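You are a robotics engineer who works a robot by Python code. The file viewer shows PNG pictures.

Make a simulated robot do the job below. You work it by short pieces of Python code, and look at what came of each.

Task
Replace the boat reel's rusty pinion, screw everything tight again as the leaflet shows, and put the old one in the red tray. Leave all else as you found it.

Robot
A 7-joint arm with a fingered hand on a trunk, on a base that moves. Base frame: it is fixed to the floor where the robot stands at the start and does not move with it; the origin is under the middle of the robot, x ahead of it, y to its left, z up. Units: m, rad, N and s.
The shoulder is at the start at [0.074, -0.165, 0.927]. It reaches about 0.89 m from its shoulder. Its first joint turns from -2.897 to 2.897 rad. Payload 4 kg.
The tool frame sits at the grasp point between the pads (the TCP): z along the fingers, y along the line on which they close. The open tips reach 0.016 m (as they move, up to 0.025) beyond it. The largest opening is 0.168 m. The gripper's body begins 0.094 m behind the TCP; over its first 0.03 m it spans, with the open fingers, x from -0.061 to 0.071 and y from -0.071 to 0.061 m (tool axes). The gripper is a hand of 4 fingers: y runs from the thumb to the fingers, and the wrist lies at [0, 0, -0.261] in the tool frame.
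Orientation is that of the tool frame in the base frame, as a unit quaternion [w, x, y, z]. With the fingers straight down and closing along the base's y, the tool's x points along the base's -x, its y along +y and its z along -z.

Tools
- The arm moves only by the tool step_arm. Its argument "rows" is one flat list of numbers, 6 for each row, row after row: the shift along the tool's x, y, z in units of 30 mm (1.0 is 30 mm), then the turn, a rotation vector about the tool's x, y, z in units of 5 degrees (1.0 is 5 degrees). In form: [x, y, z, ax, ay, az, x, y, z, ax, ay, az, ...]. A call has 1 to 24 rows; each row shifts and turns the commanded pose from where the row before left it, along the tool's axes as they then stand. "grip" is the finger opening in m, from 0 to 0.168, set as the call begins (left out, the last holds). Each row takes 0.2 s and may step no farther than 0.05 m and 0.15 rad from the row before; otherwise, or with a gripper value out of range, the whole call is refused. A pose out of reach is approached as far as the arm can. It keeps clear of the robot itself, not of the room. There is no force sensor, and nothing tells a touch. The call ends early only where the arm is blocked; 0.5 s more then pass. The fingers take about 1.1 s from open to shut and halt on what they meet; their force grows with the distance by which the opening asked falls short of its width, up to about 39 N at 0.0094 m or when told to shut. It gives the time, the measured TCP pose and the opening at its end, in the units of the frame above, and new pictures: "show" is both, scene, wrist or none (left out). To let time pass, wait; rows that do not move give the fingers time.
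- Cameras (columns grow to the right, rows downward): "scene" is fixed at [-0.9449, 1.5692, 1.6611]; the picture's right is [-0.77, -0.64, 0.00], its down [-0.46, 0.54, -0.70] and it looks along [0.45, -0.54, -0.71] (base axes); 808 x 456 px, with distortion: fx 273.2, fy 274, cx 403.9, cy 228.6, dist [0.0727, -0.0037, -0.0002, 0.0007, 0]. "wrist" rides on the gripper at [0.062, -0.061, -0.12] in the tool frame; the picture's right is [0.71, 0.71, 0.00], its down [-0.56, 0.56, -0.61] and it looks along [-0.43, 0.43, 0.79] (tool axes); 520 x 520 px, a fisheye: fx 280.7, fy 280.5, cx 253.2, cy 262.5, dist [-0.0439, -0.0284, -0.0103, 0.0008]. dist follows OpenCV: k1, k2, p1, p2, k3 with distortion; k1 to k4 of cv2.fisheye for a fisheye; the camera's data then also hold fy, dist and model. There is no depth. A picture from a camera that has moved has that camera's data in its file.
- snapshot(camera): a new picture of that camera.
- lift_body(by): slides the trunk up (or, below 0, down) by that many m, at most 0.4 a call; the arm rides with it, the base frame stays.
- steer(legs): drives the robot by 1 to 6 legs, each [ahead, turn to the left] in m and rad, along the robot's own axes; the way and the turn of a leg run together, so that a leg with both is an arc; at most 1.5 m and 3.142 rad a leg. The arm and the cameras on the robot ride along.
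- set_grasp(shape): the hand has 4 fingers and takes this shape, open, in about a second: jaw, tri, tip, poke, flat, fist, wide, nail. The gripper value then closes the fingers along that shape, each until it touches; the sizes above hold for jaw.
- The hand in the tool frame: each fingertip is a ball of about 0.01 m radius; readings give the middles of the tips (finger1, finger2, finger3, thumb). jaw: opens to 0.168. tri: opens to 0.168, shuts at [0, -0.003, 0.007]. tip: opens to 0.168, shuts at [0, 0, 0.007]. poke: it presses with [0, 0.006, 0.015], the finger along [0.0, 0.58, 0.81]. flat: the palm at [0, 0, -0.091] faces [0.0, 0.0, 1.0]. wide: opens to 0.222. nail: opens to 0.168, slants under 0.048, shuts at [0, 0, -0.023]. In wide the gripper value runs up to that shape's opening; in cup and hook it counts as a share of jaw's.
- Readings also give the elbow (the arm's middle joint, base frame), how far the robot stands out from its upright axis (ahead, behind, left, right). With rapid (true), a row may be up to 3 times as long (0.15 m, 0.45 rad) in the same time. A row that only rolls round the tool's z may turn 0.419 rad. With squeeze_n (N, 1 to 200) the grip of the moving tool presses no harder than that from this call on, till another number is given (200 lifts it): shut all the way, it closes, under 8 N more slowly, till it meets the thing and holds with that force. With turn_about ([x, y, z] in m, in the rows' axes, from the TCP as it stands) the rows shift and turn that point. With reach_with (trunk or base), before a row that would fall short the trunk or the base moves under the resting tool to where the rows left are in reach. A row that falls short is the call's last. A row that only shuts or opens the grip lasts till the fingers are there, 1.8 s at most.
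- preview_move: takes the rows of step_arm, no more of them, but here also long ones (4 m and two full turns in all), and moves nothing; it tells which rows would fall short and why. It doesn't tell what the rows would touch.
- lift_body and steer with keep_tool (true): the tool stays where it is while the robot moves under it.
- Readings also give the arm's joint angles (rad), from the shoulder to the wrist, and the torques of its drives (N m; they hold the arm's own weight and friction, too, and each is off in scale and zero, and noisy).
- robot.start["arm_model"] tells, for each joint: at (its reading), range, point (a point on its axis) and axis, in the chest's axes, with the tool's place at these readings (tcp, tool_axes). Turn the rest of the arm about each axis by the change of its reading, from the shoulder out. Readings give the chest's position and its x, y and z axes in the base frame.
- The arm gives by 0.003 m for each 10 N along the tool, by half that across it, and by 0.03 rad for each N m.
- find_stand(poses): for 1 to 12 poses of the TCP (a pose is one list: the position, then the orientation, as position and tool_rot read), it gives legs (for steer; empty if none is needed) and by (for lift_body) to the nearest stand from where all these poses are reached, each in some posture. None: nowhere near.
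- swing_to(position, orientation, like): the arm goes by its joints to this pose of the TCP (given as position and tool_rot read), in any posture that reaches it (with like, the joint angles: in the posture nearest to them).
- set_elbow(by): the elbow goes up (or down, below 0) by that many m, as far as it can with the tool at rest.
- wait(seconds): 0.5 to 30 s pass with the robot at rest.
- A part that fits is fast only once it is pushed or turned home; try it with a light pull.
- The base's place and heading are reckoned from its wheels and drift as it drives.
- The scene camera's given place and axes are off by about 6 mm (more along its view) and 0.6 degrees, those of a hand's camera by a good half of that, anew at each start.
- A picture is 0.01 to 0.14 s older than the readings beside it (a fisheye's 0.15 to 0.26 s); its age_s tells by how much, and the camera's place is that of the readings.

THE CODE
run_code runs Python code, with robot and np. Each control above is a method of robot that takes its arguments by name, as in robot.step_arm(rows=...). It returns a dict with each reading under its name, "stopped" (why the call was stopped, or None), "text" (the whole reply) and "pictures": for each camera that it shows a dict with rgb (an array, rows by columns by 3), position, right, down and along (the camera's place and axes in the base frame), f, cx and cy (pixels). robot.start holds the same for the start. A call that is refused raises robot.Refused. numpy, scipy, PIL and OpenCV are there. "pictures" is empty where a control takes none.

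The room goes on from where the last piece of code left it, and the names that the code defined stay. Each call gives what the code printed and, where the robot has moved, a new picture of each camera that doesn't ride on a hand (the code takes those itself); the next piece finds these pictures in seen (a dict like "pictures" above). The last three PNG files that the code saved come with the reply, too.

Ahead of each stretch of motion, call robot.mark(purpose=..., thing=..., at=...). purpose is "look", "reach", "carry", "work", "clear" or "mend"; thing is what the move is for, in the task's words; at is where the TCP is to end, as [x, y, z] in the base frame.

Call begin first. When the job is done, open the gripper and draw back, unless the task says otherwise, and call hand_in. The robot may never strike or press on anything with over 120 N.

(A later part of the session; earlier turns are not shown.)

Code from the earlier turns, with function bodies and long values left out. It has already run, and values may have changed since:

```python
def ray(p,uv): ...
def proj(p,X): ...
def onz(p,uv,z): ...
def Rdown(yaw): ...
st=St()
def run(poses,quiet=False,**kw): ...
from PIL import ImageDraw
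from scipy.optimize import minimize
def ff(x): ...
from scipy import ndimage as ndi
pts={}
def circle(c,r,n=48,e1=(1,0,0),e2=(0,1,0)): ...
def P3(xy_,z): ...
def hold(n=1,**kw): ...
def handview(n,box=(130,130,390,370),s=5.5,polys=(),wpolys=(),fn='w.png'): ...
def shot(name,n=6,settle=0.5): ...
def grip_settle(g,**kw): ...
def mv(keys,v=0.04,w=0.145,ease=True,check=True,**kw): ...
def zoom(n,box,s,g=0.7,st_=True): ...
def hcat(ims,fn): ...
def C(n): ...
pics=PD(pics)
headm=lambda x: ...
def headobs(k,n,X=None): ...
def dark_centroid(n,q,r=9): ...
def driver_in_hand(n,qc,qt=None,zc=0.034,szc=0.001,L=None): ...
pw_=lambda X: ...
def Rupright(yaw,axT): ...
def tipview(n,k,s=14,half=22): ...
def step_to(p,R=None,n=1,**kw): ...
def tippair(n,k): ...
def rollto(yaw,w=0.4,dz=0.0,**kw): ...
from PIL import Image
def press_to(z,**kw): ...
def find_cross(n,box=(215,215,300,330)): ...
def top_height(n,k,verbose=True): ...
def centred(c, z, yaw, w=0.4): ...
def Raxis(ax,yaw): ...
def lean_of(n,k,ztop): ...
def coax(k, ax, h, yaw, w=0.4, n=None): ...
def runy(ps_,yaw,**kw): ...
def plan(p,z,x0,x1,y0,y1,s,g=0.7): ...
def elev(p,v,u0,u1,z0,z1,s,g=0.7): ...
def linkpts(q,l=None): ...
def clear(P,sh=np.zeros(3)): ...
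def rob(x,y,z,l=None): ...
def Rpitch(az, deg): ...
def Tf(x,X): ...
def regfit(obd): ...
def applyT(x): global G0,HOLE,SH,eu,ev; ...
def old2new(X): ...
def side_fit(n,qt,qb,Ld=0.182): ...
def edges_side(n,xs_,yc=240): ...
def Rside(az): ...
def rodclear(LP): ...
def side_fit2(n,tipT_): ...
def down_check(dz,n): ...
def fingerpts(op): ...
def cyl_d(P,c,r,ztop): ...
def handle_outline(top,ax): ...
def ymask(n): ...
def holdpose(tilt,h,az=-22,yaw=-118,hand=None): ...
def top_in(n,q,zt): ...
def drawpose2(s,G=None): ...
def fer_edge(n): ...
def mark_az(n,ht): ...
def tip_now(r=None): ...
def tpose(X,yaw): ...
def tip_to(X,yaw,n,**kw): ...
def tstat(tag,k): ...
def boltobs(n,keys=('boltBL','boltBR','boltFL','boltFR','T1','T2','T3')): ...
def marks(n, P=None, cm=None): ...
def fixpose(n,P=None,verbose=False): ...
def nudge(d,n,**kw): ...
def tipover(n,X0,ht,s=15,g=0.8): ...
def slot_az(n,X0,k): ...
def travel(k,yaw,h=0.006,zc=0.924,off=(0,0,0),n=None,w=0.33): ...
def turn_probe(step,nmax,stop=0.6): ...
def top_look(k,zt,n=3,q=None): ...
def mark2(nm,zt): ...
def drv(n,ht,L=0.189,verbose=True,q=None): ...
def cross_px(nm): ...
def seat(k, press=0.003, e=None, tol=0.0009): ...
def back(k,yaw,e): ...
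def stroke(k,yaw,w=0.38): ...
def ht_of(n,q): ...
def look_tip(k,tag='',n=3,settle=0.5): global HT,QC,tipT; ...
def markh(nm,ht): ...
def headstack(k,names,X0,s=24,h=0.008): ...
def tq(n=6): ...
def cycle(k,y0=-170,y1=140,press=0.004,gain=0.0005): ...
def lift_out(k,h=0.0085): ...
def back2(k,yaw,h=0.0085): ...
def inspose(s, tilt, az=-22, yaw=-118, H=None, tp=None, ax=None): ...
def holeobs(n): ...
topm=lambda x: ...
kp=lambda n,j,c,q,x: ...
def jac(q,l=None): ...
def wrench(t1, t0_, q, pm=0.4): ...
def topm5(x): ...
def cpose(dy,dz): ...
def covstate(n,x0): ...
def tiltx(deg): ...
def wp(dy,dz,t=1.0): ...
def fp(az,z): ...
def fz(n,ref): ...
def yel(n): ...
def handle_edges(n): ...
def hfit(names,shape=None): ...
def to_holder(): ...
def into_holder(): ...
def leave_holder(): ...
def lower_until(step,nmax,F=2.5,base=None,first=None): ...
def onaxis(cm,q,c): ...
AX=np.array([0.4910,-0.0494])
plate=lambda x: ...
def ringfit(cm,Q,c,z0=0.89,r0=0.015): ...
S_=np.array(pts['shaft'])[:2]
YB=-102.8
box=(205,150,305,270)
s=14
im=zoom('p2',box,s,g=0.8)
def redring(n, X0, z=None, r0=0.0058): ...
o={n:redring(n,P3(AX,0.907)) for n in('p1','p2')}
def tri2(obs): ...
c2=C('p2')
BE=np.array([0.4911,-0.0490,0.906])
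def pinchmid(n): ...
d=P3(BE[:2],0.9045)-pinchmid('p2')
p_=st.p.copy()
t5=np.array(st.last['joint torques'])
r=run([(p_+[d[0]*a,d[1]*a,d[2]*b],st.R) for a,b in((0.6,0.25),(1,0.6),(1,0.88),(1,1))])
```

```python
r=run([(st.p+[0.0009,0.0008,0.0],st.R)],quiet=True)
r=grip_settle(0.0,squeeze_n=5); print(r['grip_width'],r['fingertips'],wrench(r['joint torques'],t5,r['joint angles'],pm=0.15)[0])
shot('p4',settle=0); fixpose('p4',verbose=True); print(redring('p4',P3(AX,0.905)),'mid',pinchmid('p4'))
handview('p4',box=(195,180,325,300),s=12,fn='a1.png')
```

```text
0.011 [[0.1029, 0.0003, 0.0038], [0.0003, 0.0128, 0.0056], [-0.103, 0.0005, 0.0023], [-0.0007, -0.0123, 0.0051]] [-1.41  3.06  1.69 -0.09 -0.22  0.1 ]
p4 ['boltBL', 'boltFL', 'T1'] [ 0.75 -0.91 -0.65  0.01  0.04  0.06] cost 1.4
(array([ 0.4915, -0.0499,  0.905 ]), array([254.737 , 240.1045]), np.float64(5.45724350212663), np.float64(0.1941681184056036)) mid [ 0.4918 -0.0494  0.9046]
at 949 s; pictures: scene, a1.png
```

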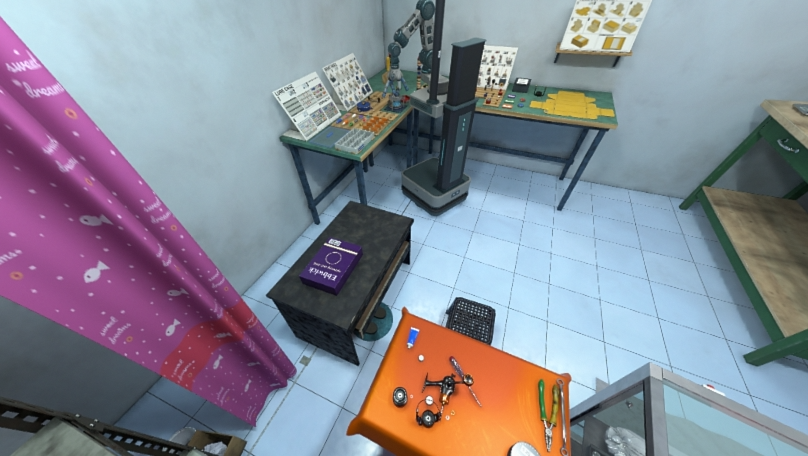

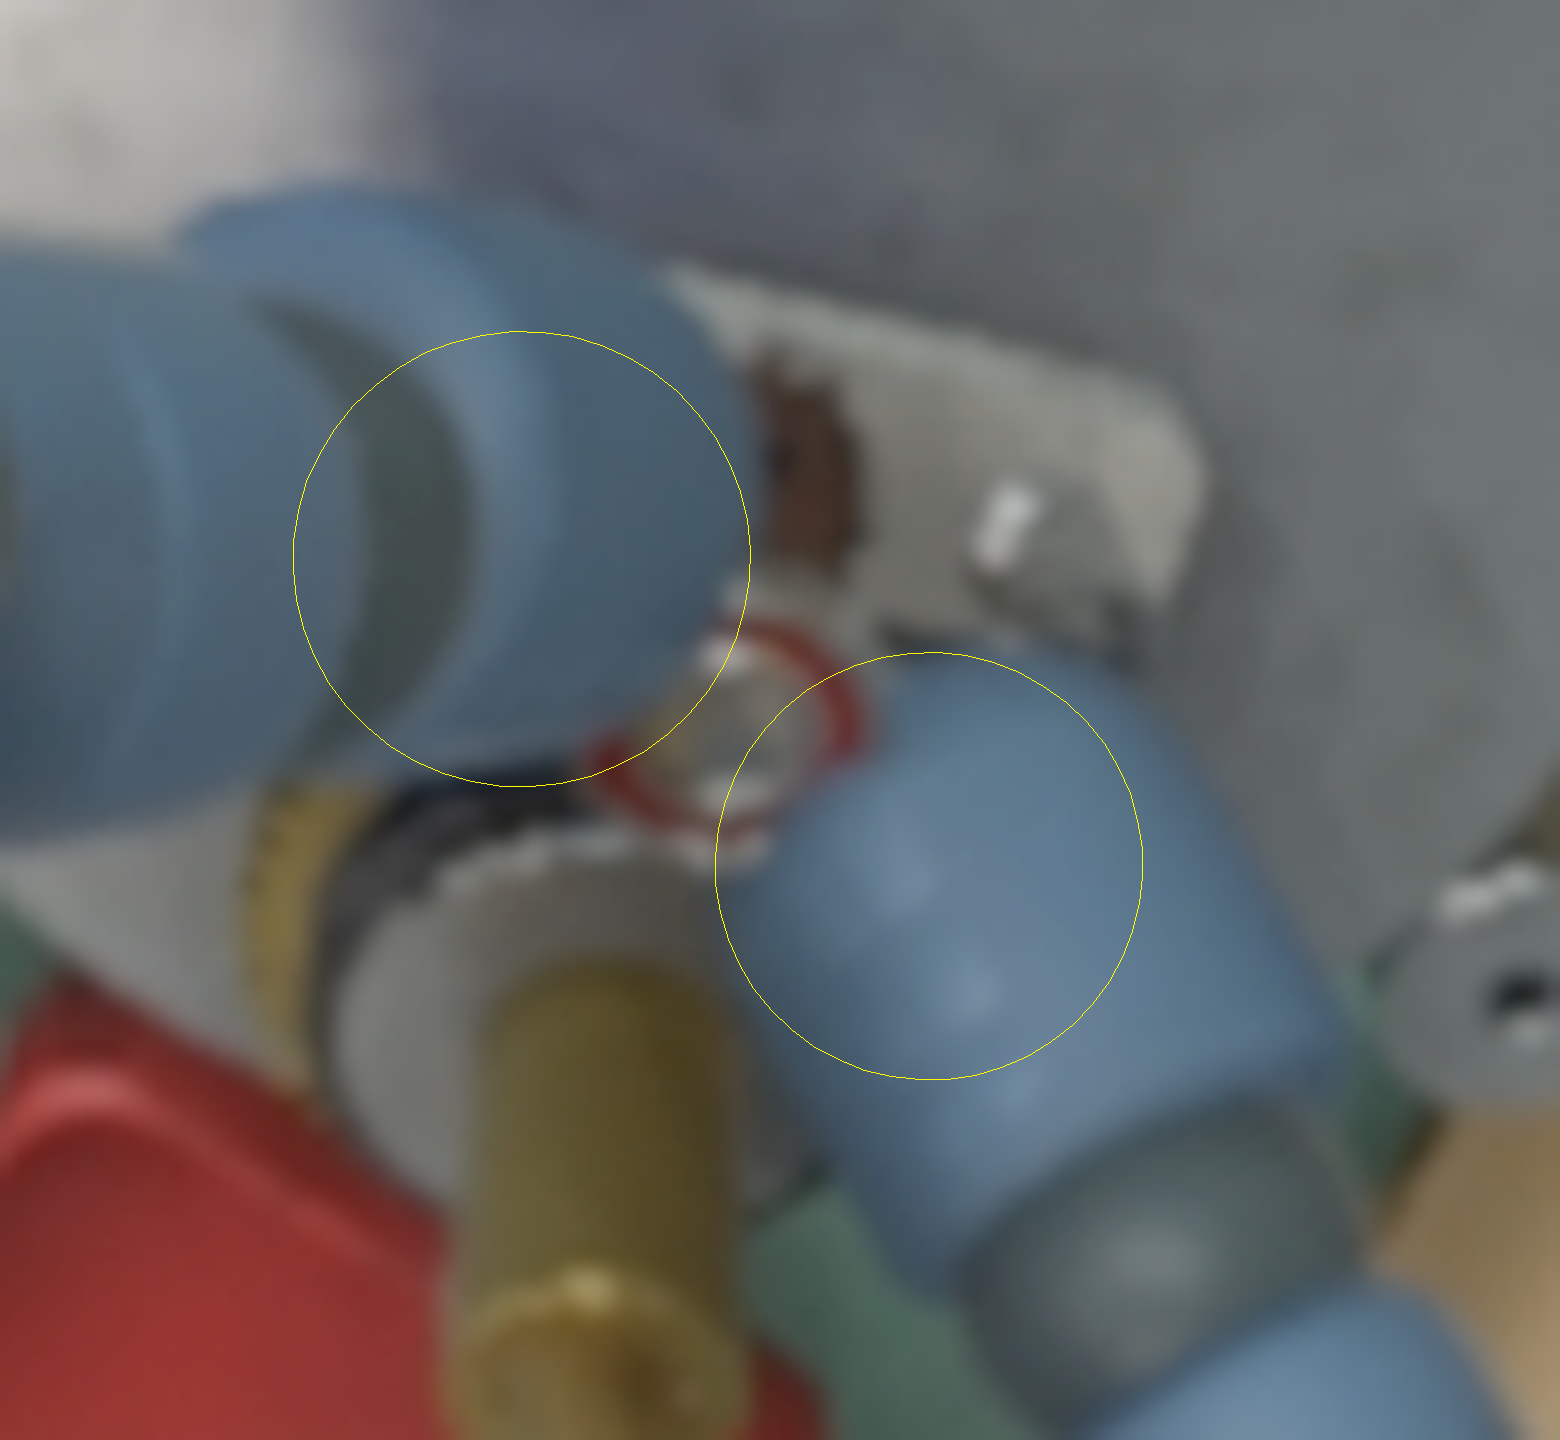

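```python
robot.mark(purpose='carry',thing='bearing',at=[0.648,-0.1447,0.824]); BGRIP=(st.p.copy(),st.R.copy())
p_=st.p.copy(); r=run([(p_+[0,0,z],st.R) for z in(0.0015,0.004,0.007,0.012,0.018,0.022)]); print(r['grip_width'],r['fingertips'],wrench(r['joint torques'],t5,r['joint angles'],pm=0.15)[0])
shot('p5'); fixpose('p5',verbose=True); print('mid',pinchmid('p5'))
handview('p5',box=(195,165,325,285),s=12,fn='a1.png')
```

```text
t 950.8 pos [0.4915, -0.0459, 0.9321] err mm [ 0.3 -0.1  0.2] rot err deg [-0.14  0.18 -0.44] grip 0.0097 stopped None
0.0097 [[0.1117, 0.0, -0.0019], [-0.0004, 0.0133, 0.007], [-0.112, 0.0002, -0.003], [-0.0002, -0.0127, 0.0061]] [ 0.42  0.63  0.46 -0.16  0.05  0.04]
p5 ['boltBL', 'boltFL', 'T1', 'T2'] [-0.3  -1.39  0.5  -0.01 -0.01 -0.01] cost 2.1
mid [ 0.491  -0.0481  0.9255]
at 951 s; pictures: scene, a1.png
```

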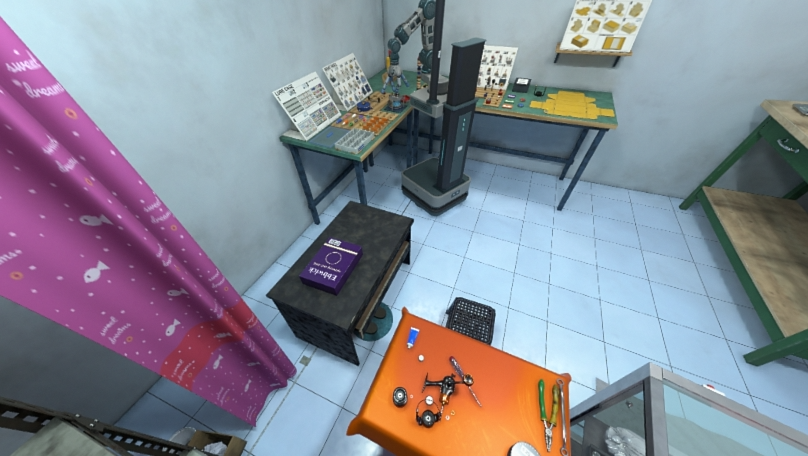

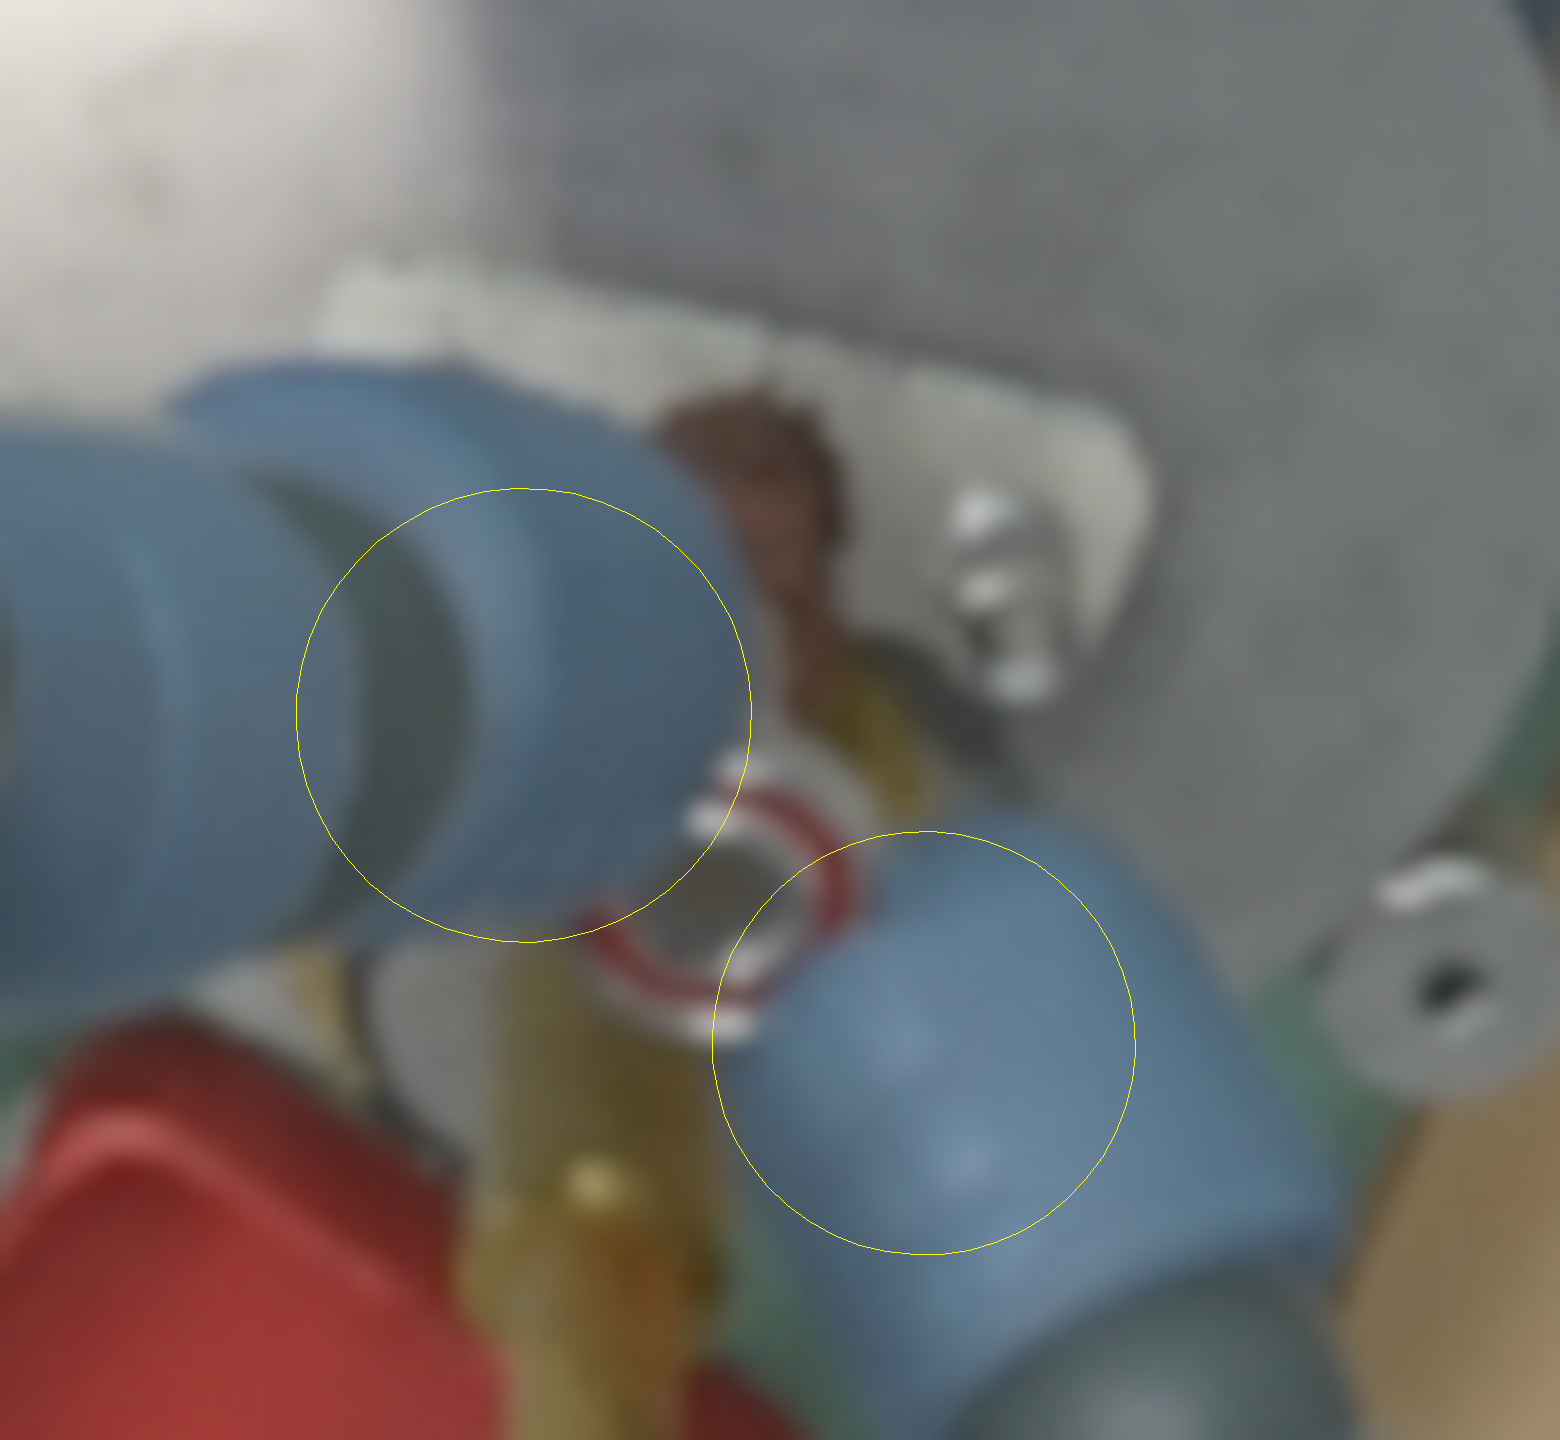

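```python
c5=C('p5'); Xb=redring('p5',c5['tcp']+c5['Rt']@np.array([0,0,0.0053]))[0]; bT=(Xb-c5['tcp'])@c5['Rt']; print('bearing top in the hand',np.round(bT*1000,1))
PG=np.array(pts['pg1']); YG=-66; off=Rdown(YG)@bT
r=mv([((0.505,-0.040,0.958),YB),((0.56,-0.065,0.965),-92),((0.635,-0.133,0.93),YG-3),(P3(PG[:2]-off[:2]+[-0.0005,0.0012],0.895),YG),(P3(PG[:2]-off[:2]+[-0.0005,0.0012],0.853),YG,0.02)],v=0.03)
shot('p6'); fixpose('p6',verbose=True); print(r['fingertips'])
Image.fromarray(pics['p6']['rgb'].astype(np.uint8)).resize((1000,1000),Image.LANCZOS).save('a2.png')
handview('p6',box=(195,165,325,285),s=10,wpolys=[circle(PG,0.0022,20),circle(PG-[0,0,0.003],0.006,30)],fn='a1.png')
```

```text
bearing top in the hand [-0.6 -0.3  5.3]
t 954.2 pos [0.6483, -0.1459, 0.8544] err mm [ 0.9 -3.1  1.4] rot err deg [-0.67  0.02 -0.59] grip 0.0087 stopped None
p6 ['boltBR', 'T2', 'T3'] [-0.15 -1.05  0.06  0.   -0.01  0.04] cost 0.6
[[0.1029, -0.0001, 0.0012], [-0.0004, 0.0133, 0.007], [-0.1029, -0.0002, 0.003], [0.0004, -0.0117, 0.0054]]
at 955 s; pictures: scene, a2.png, a1.png
```

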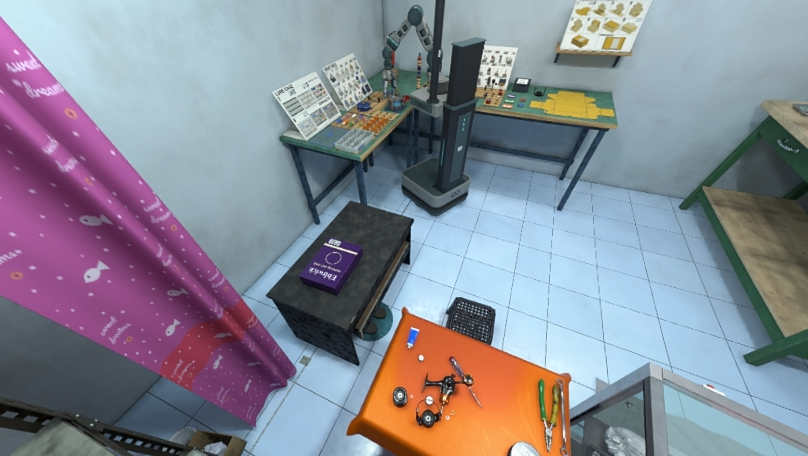

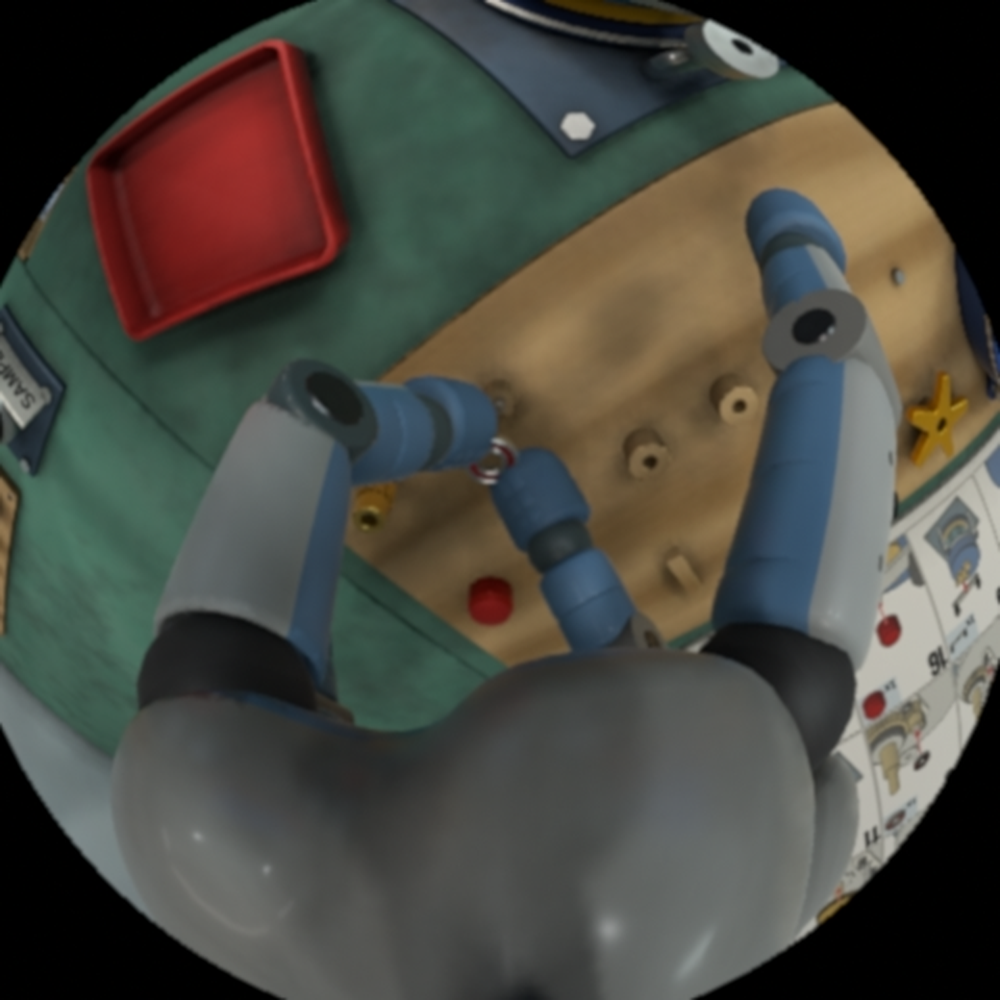

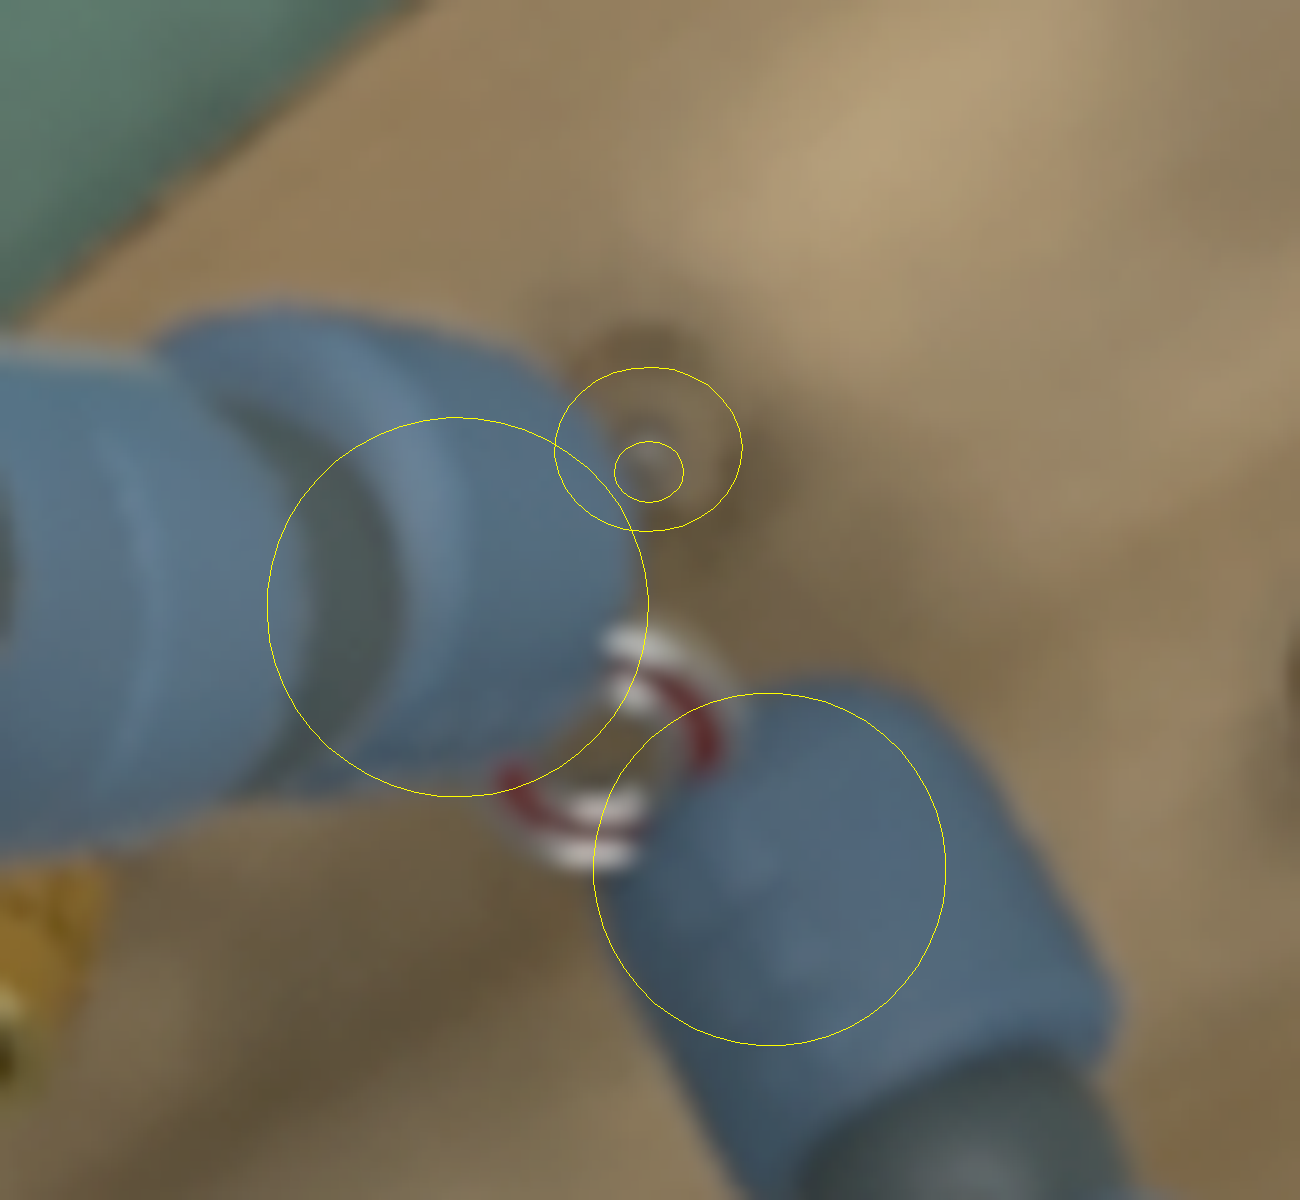

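```python
def inhand_bearing(n):
    c=C(n); X=redring(n,c['tcp']+c['Rt']@bT)[0]; return X,(X-c['tcp'])@c['Rt']
X,b_=inhand_bearing('p6'); d=PG-X; print(np.round(b_*1000,1),np.round(d*1000,1)); p_=st.p.copy(); dz=PG[2]+0.0045+0.0022-X[2]
r=run([(p_+[d[0]*a,d[1]*a,dz*b],st.R) for a,b in((0.6,0.25),(1,0.6),(1,0.88),(1,1))]); t6=np.array(r['joint torques'])
shot('p7',n=3); fixpose('p7',verbose=True); X,b_=inhand_bearing('p7'); d=PG-X; print(np.round(b_*1000,1),np.round(d*1000,1))
handview('p7',box=(195,180,325,300),s=10,wpolys=[circle(PG,0.0022,20),circle(PG-[0,0,0.003],0.006,30)],fn='a1.png')
```

```text
[-0.6 -0.1  5.3] [  0.3   3.  -30.4]
t 955.9 pos [0.6471, -0.1413, 0.8306] err mm [-0.6 -1.5  1.3] rot err deg [-0.67  0.02 -0.43] grip 0.0087 stopped None
p7 ['boltBR', 'T2'] [ 0.56 -1.23  0.25 -0.   -0.01  0.07] cost 1.0
[-0.6 -0.1  5.3] [ 0.5 -1.4 -7.2]
at 956 s; pictures: scene, a1.png
```

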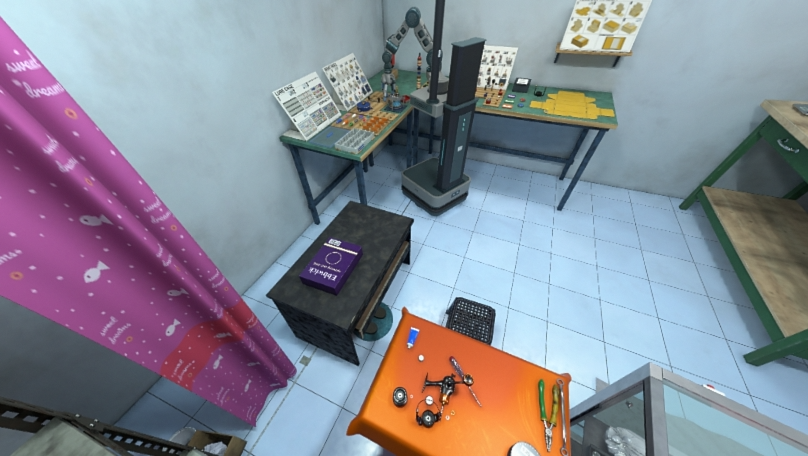

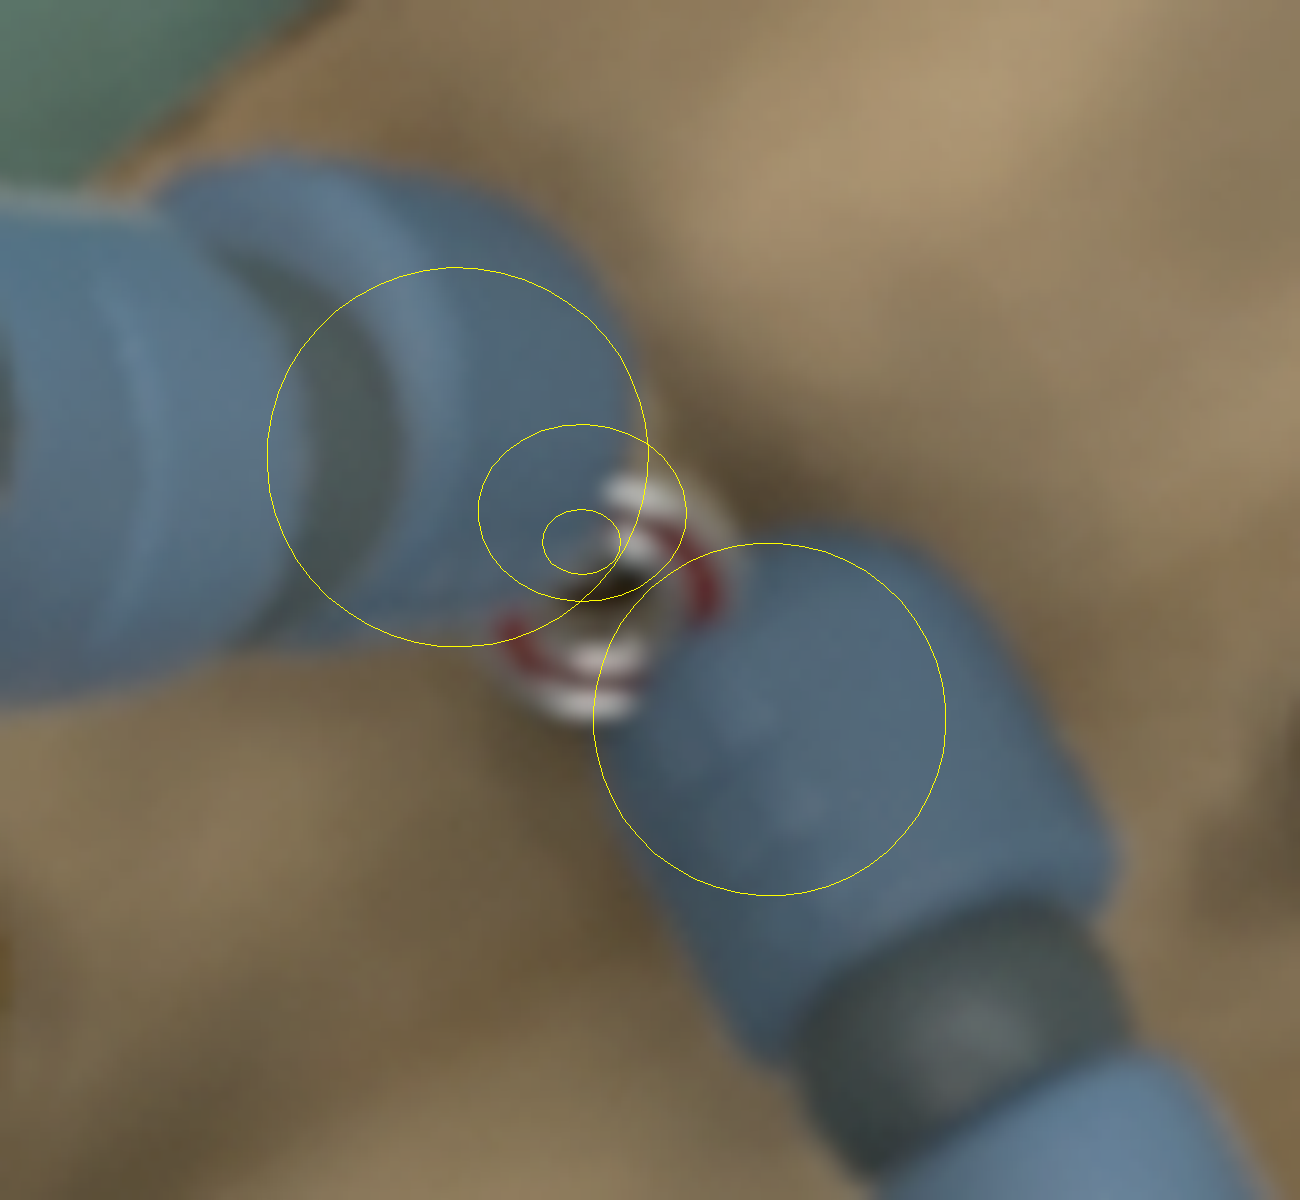

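```python
p_=st.p.copy(); r=run([(p_+[d[0]*a*0.85,d[1]*a*0.85,-b],st.R) for a,b in((1,0.0005),(1,0.002),(1,0.0035),(1,0.0048))]); print(wrench(r['joint torques'],t6,r['joint angles'],pm=0.15)[0])
shot('p8',n=3); fixpose('p8',verbose=True); X,b_=inhand_bearing('p8'); d=PG-X; print(np.round(b_*1000,1),np.round(d*1000,1))
hcat([zoom(n,(230,215,280,265),19,g=0.8) for n in('p7','p8')],'a1.png')
```

```text
t 957.5 pos [0.649, -0.1431, 0.8254] err mm [ 0.9 -2.2  0.9] rot err deg [-0.57 -0.04 -0.43] grip 0.0087 stopped None
[-1.32 -0.64 -4.08  0.04 -0.23 -0.05]
p8 ['boltBR', 'T2'] [ 0.33 -1.05 -0.02 -0.01 -0.01  0.05] cost 0.5
[-0.5 -0.1  5.3] [-0.3  0.2 -2.3]
at 958 s; pictures: scene, a1.png
```

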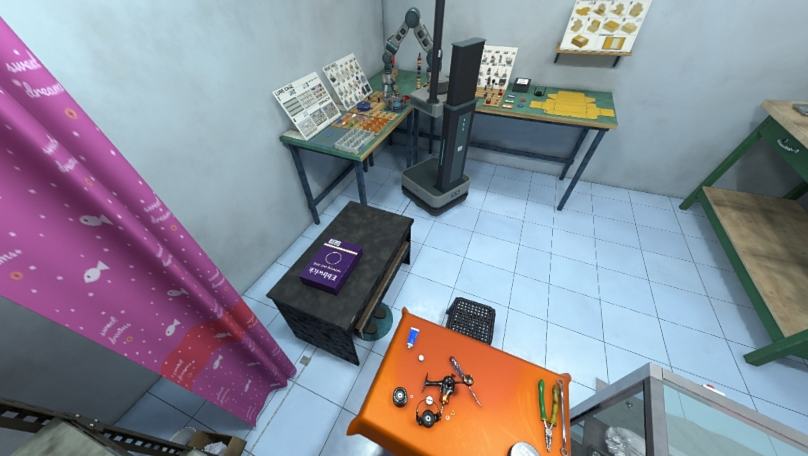

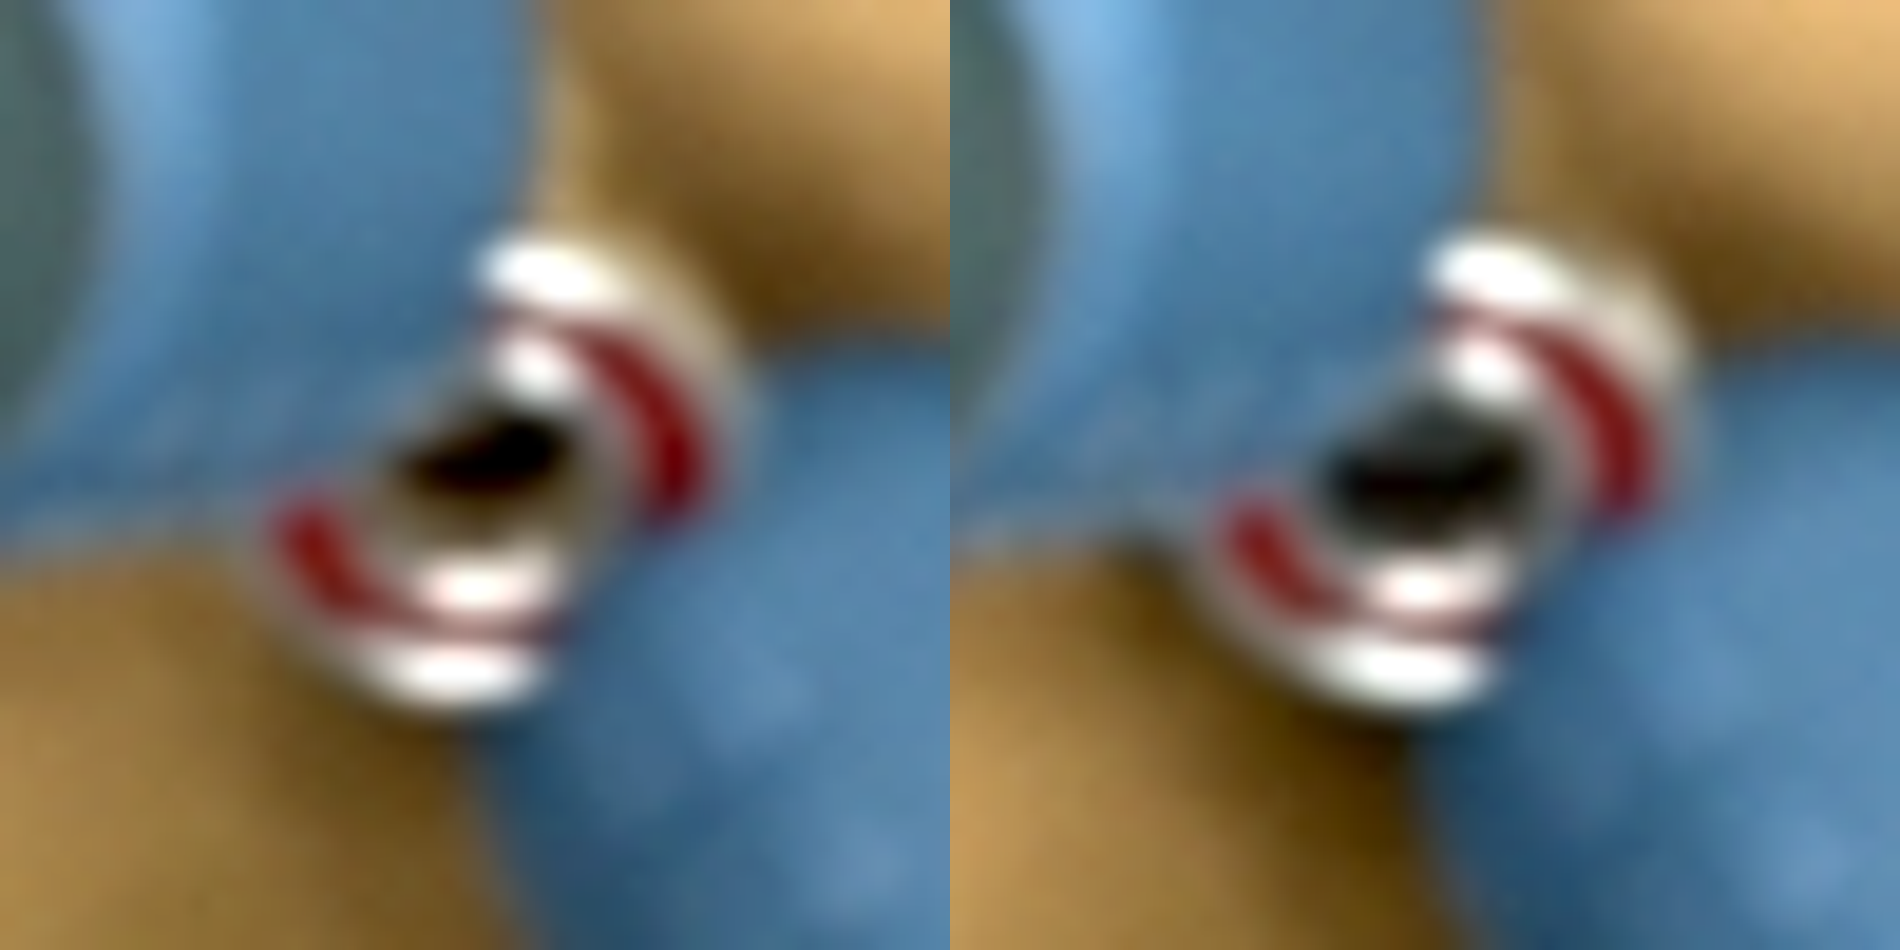

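```python
BPARK=(st.p.copy(),st.yaw,C('p8')['tcp'].copy())
robot.mark(purpose='clear',thing='bearing',at=[0.648,-0.141,0.87])
r=hold(1,grip=0.026,quiet=True); print(r['grip_width'])
r=mv([(st.p+[0,0,0.006],YG,0.006),(st.p+[0,0,0.045],YG)],v=0.025,ease=False)
shot('p9',n=3); fixpose('p9',verbose=True); print(redring('p9',PG+[0,0,0.002]))
handview('p9',box=(150,150,330,300),s=8,wpolys=[circle(PG,0.0022,20)],fn='a2.png')
robot.mark(purpose='reach',thing='rusty pinion',at=[0.4912,-0.0492,0.908])
r=mv([((0.635,-0.133,0.93),YG-3),((0.56,-0.06,0.967),-92),((0.505,-0.043,0.964),YB),((0.4908,-0.0470,0.955),YB),((0.4908,-0.0470,0.932),YB,0.015)],v=0.035)
shot('p10'); fixpose('p10',verbose=True); print(r['fingertips'],pinchmid('p10'))
def gridzoom(n,box,s,g=0.8):
    im=zoom(n,box,s,g=g); d=ImageDraw.Draw(im)
    for x in range(box[0]//10*10+10,box[2],10): d.line([((x+.5-box[0])*s,0),((x+.5-box[0])*s,12)],fill='cyan'); d.text(((x+.5-box[0])*s+2,12),str(x),fill='cyan')
    for y in range(box[1]//10*10+10,box[3],10): d.line([(0,(y+.5-box[1])*s),(12,(y+.5-box[1])*s)],fill='cyan'); d.text((14,(y+.5-box[1])*s-4),str(y),fill='cyan')
    return im
gridzoom('p10',(220,175,300,255),18).save('a1.png')
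```

```text
0.0311
t 960.4 pos [0.6477, -0.1413, 0.8703] err mm [-0.4 -0.4  0.8] rot err deg [-0.57 -0.04 -0.59] grip 0.0258 stopped None
p9 ['boltBR', 'T2', 'T3'] [-0.26 -1.11 -0.16 -0.01 -0.    0.02] cost 0.6
(array([ 0.6466, -0.1445,  0.8204]), array([252.0477, 203.1141]), np.float64(5.23100113311044), np.float64(0.2659720720732317))
t 963.4 pos [0.4907, -0.0435, 0.9316] err mm [-0.1  3.5 -0.4] rot err deg [-0.41 -0.04 -0.76] grip 0.0258 stopped None
p10 ['boltBL', 'boltFL', 'T1', 'T2', 'T3'] [ 0.58 -1.59  0.65 -0.03 -0.05  0.01] cost 2.2
[[0.124, 0.0001, -0.0121], [-0.0006, 0.0234, 0.0068], [-0.1238, -0.0003, -0.0129], [-0.0003, -0.0232, 0.0075]] [ 0.4915 -0.0462  0.9257]
at 964 s; pictures: scene, a2.png, a1.png
```

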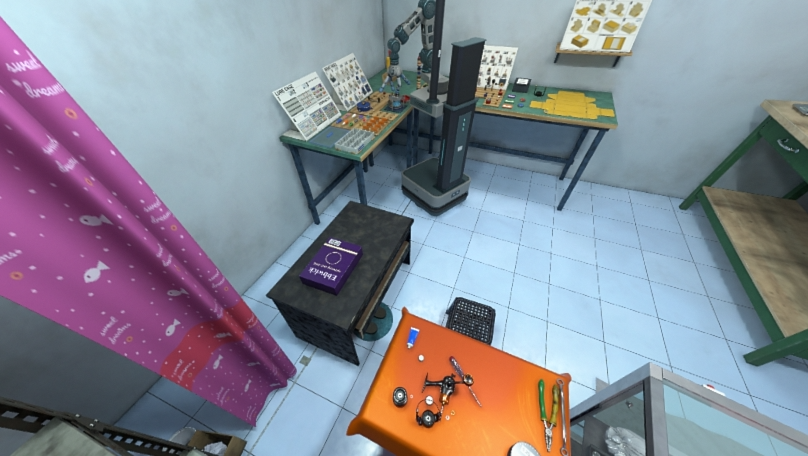

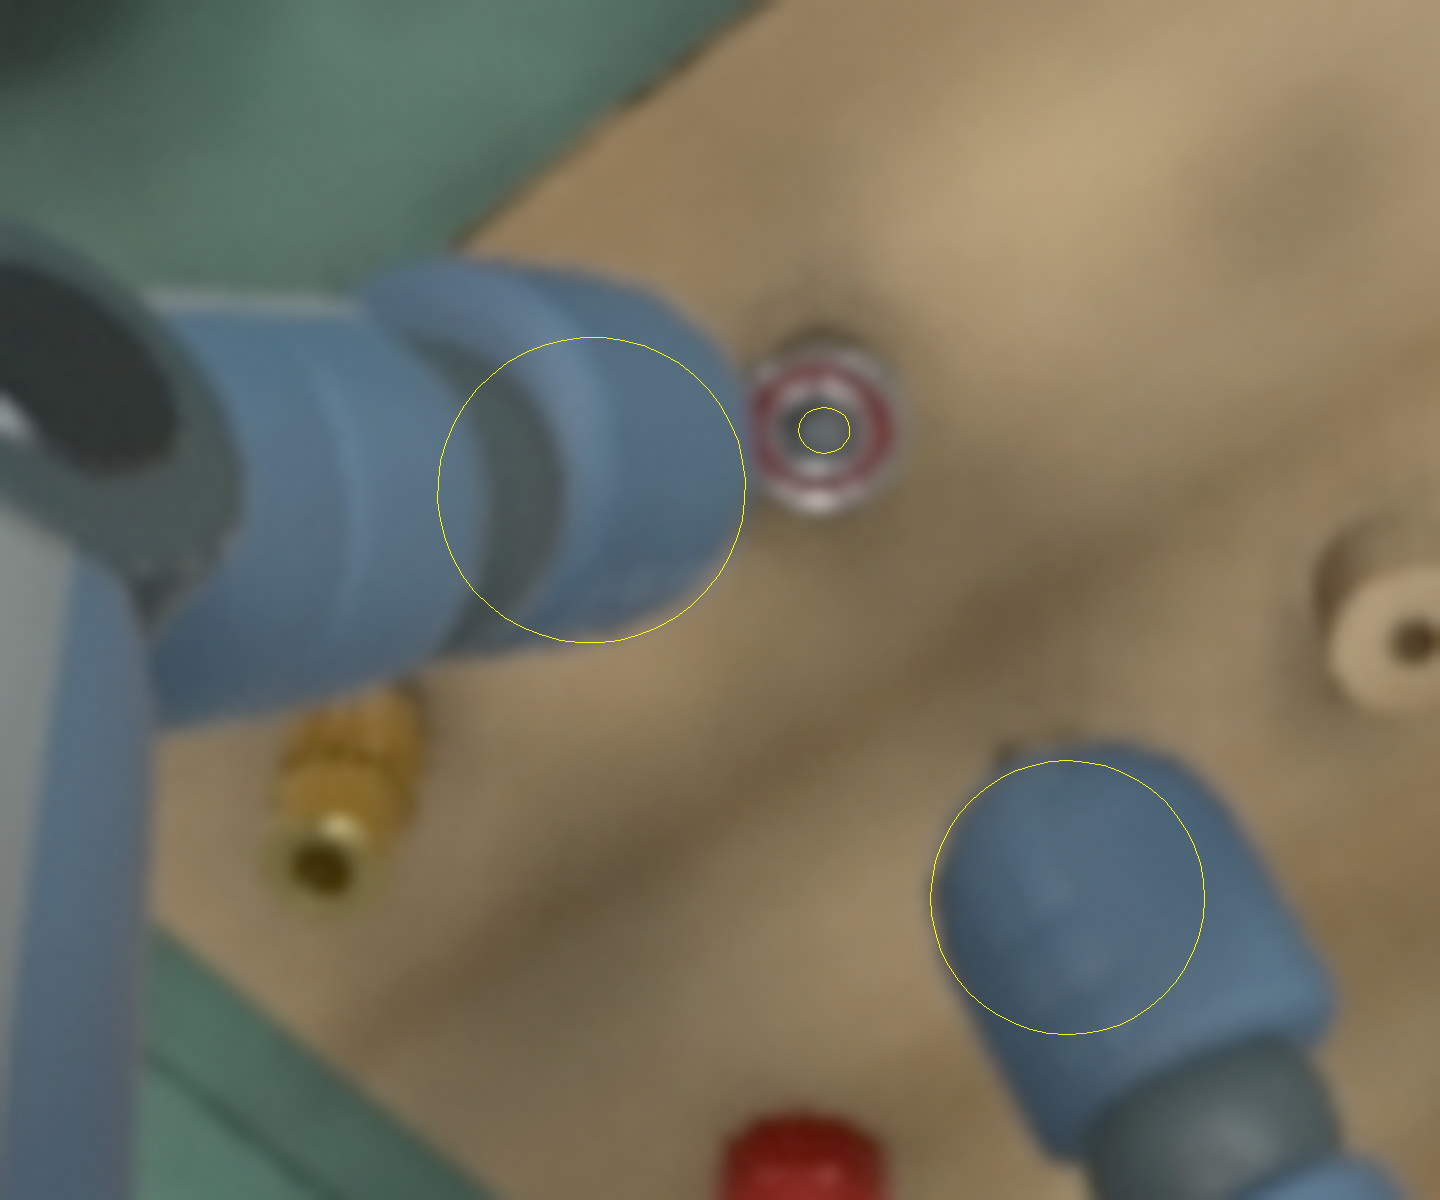

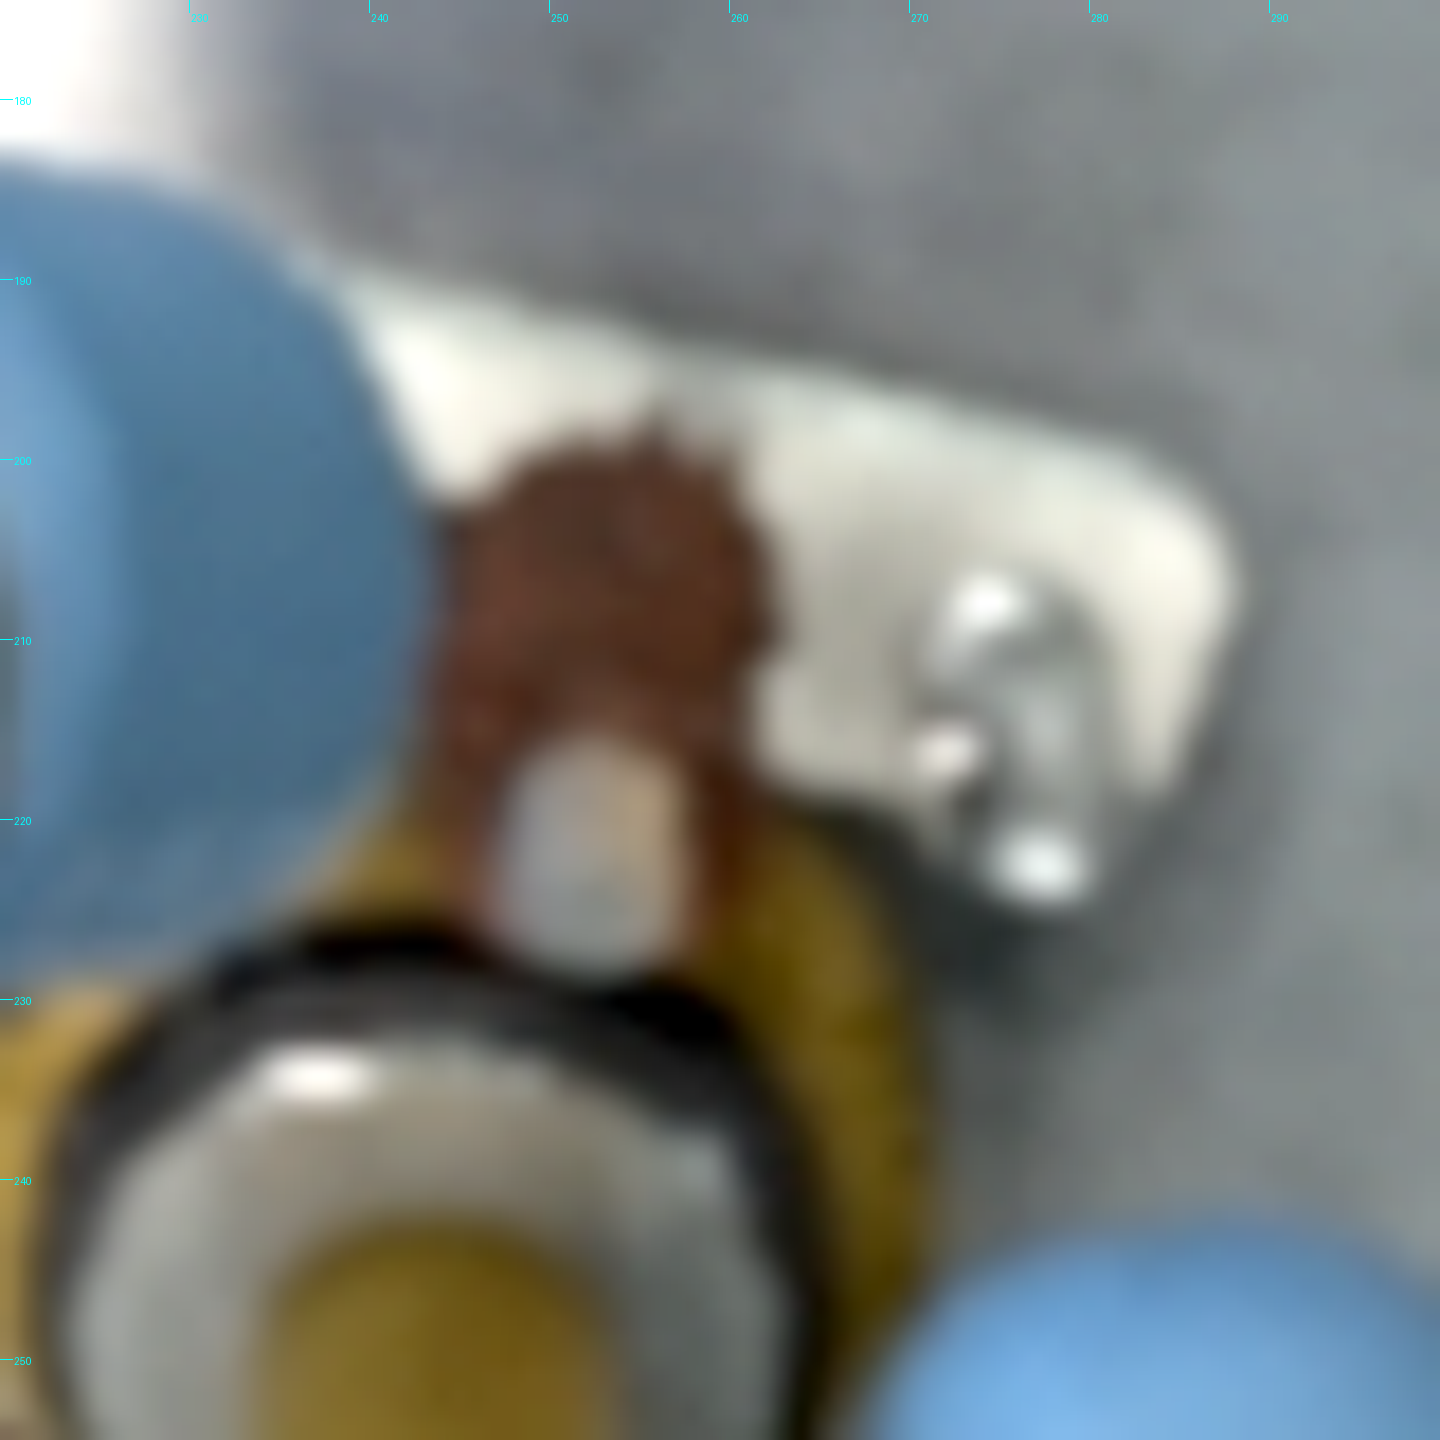

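```python
c=C('p10'); print('shaft top on the axis',onaxis(c,(252.6,223.9),np.array([0.4913,-0.0494])),onz(c,np.array([252.6,223.9]),0.9055))
print('collar top',ringfit(c,[(243.7,218),(261.5,219),(245.5,225),(259.5,225.5)],np.array([0.4913,-0.0494]),0.9,0.006))
SP=np.array([0.4913,-0.0494,0.9055])
d=P3(SP[:2],0.9018)-pinchmid('p10'); print(d); p_=st.p.copy(); t5=np.array(st.last['joint torques'])
r=run([(p_+[d[0]*a*0.8,d[1]*a*0.8,d[2]*b],st.R) for a,b in((0.6,0.25),(1,0.55),(1,0.8),(1,0.93),(1,1))]); print(wrench(r['joint torques'],t5,r['joint angles'],pm=0.15)[0])
shot('p11'); fixpose('p11',verbose=True); print('mid',pinchmid('p11'))
handview('p11',box=(195,180,325,300),s=12,wpolys=[circle(SP,0.003,20),circle(SP-[0,0,0.0055],0.0062,30)],fn='a1.png')
```

```text
shaft top on the axis (np.float64(0.9064), np.float64(0.5)) [ 0.492  -0.0496  0.9055]
collar top (array([0.9021, 0.0057]), np.float64(0.42))
[-0.0002 -0.0032 -0.0239]
t 965.4 pos [0.4919, -0.0489, 0.9092] err mm [1.3 0.7 1.1] rot err deg [-0.23  0.11 -0.69] grip 0.0258 stopped None
[-0.19 -0.88 -1.04  0.21 -0.03 -0.01]
p11 ['boltBL', 'boltFL', 'T1', 'T2'] [ 0.03 -0.52 -0.26 -0.01 -0.02 -0.1 ] cost 1.9
mid [ 0.4914 -0.0493  0.9015]
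at 966 s; pictures: scene, a1.png
```

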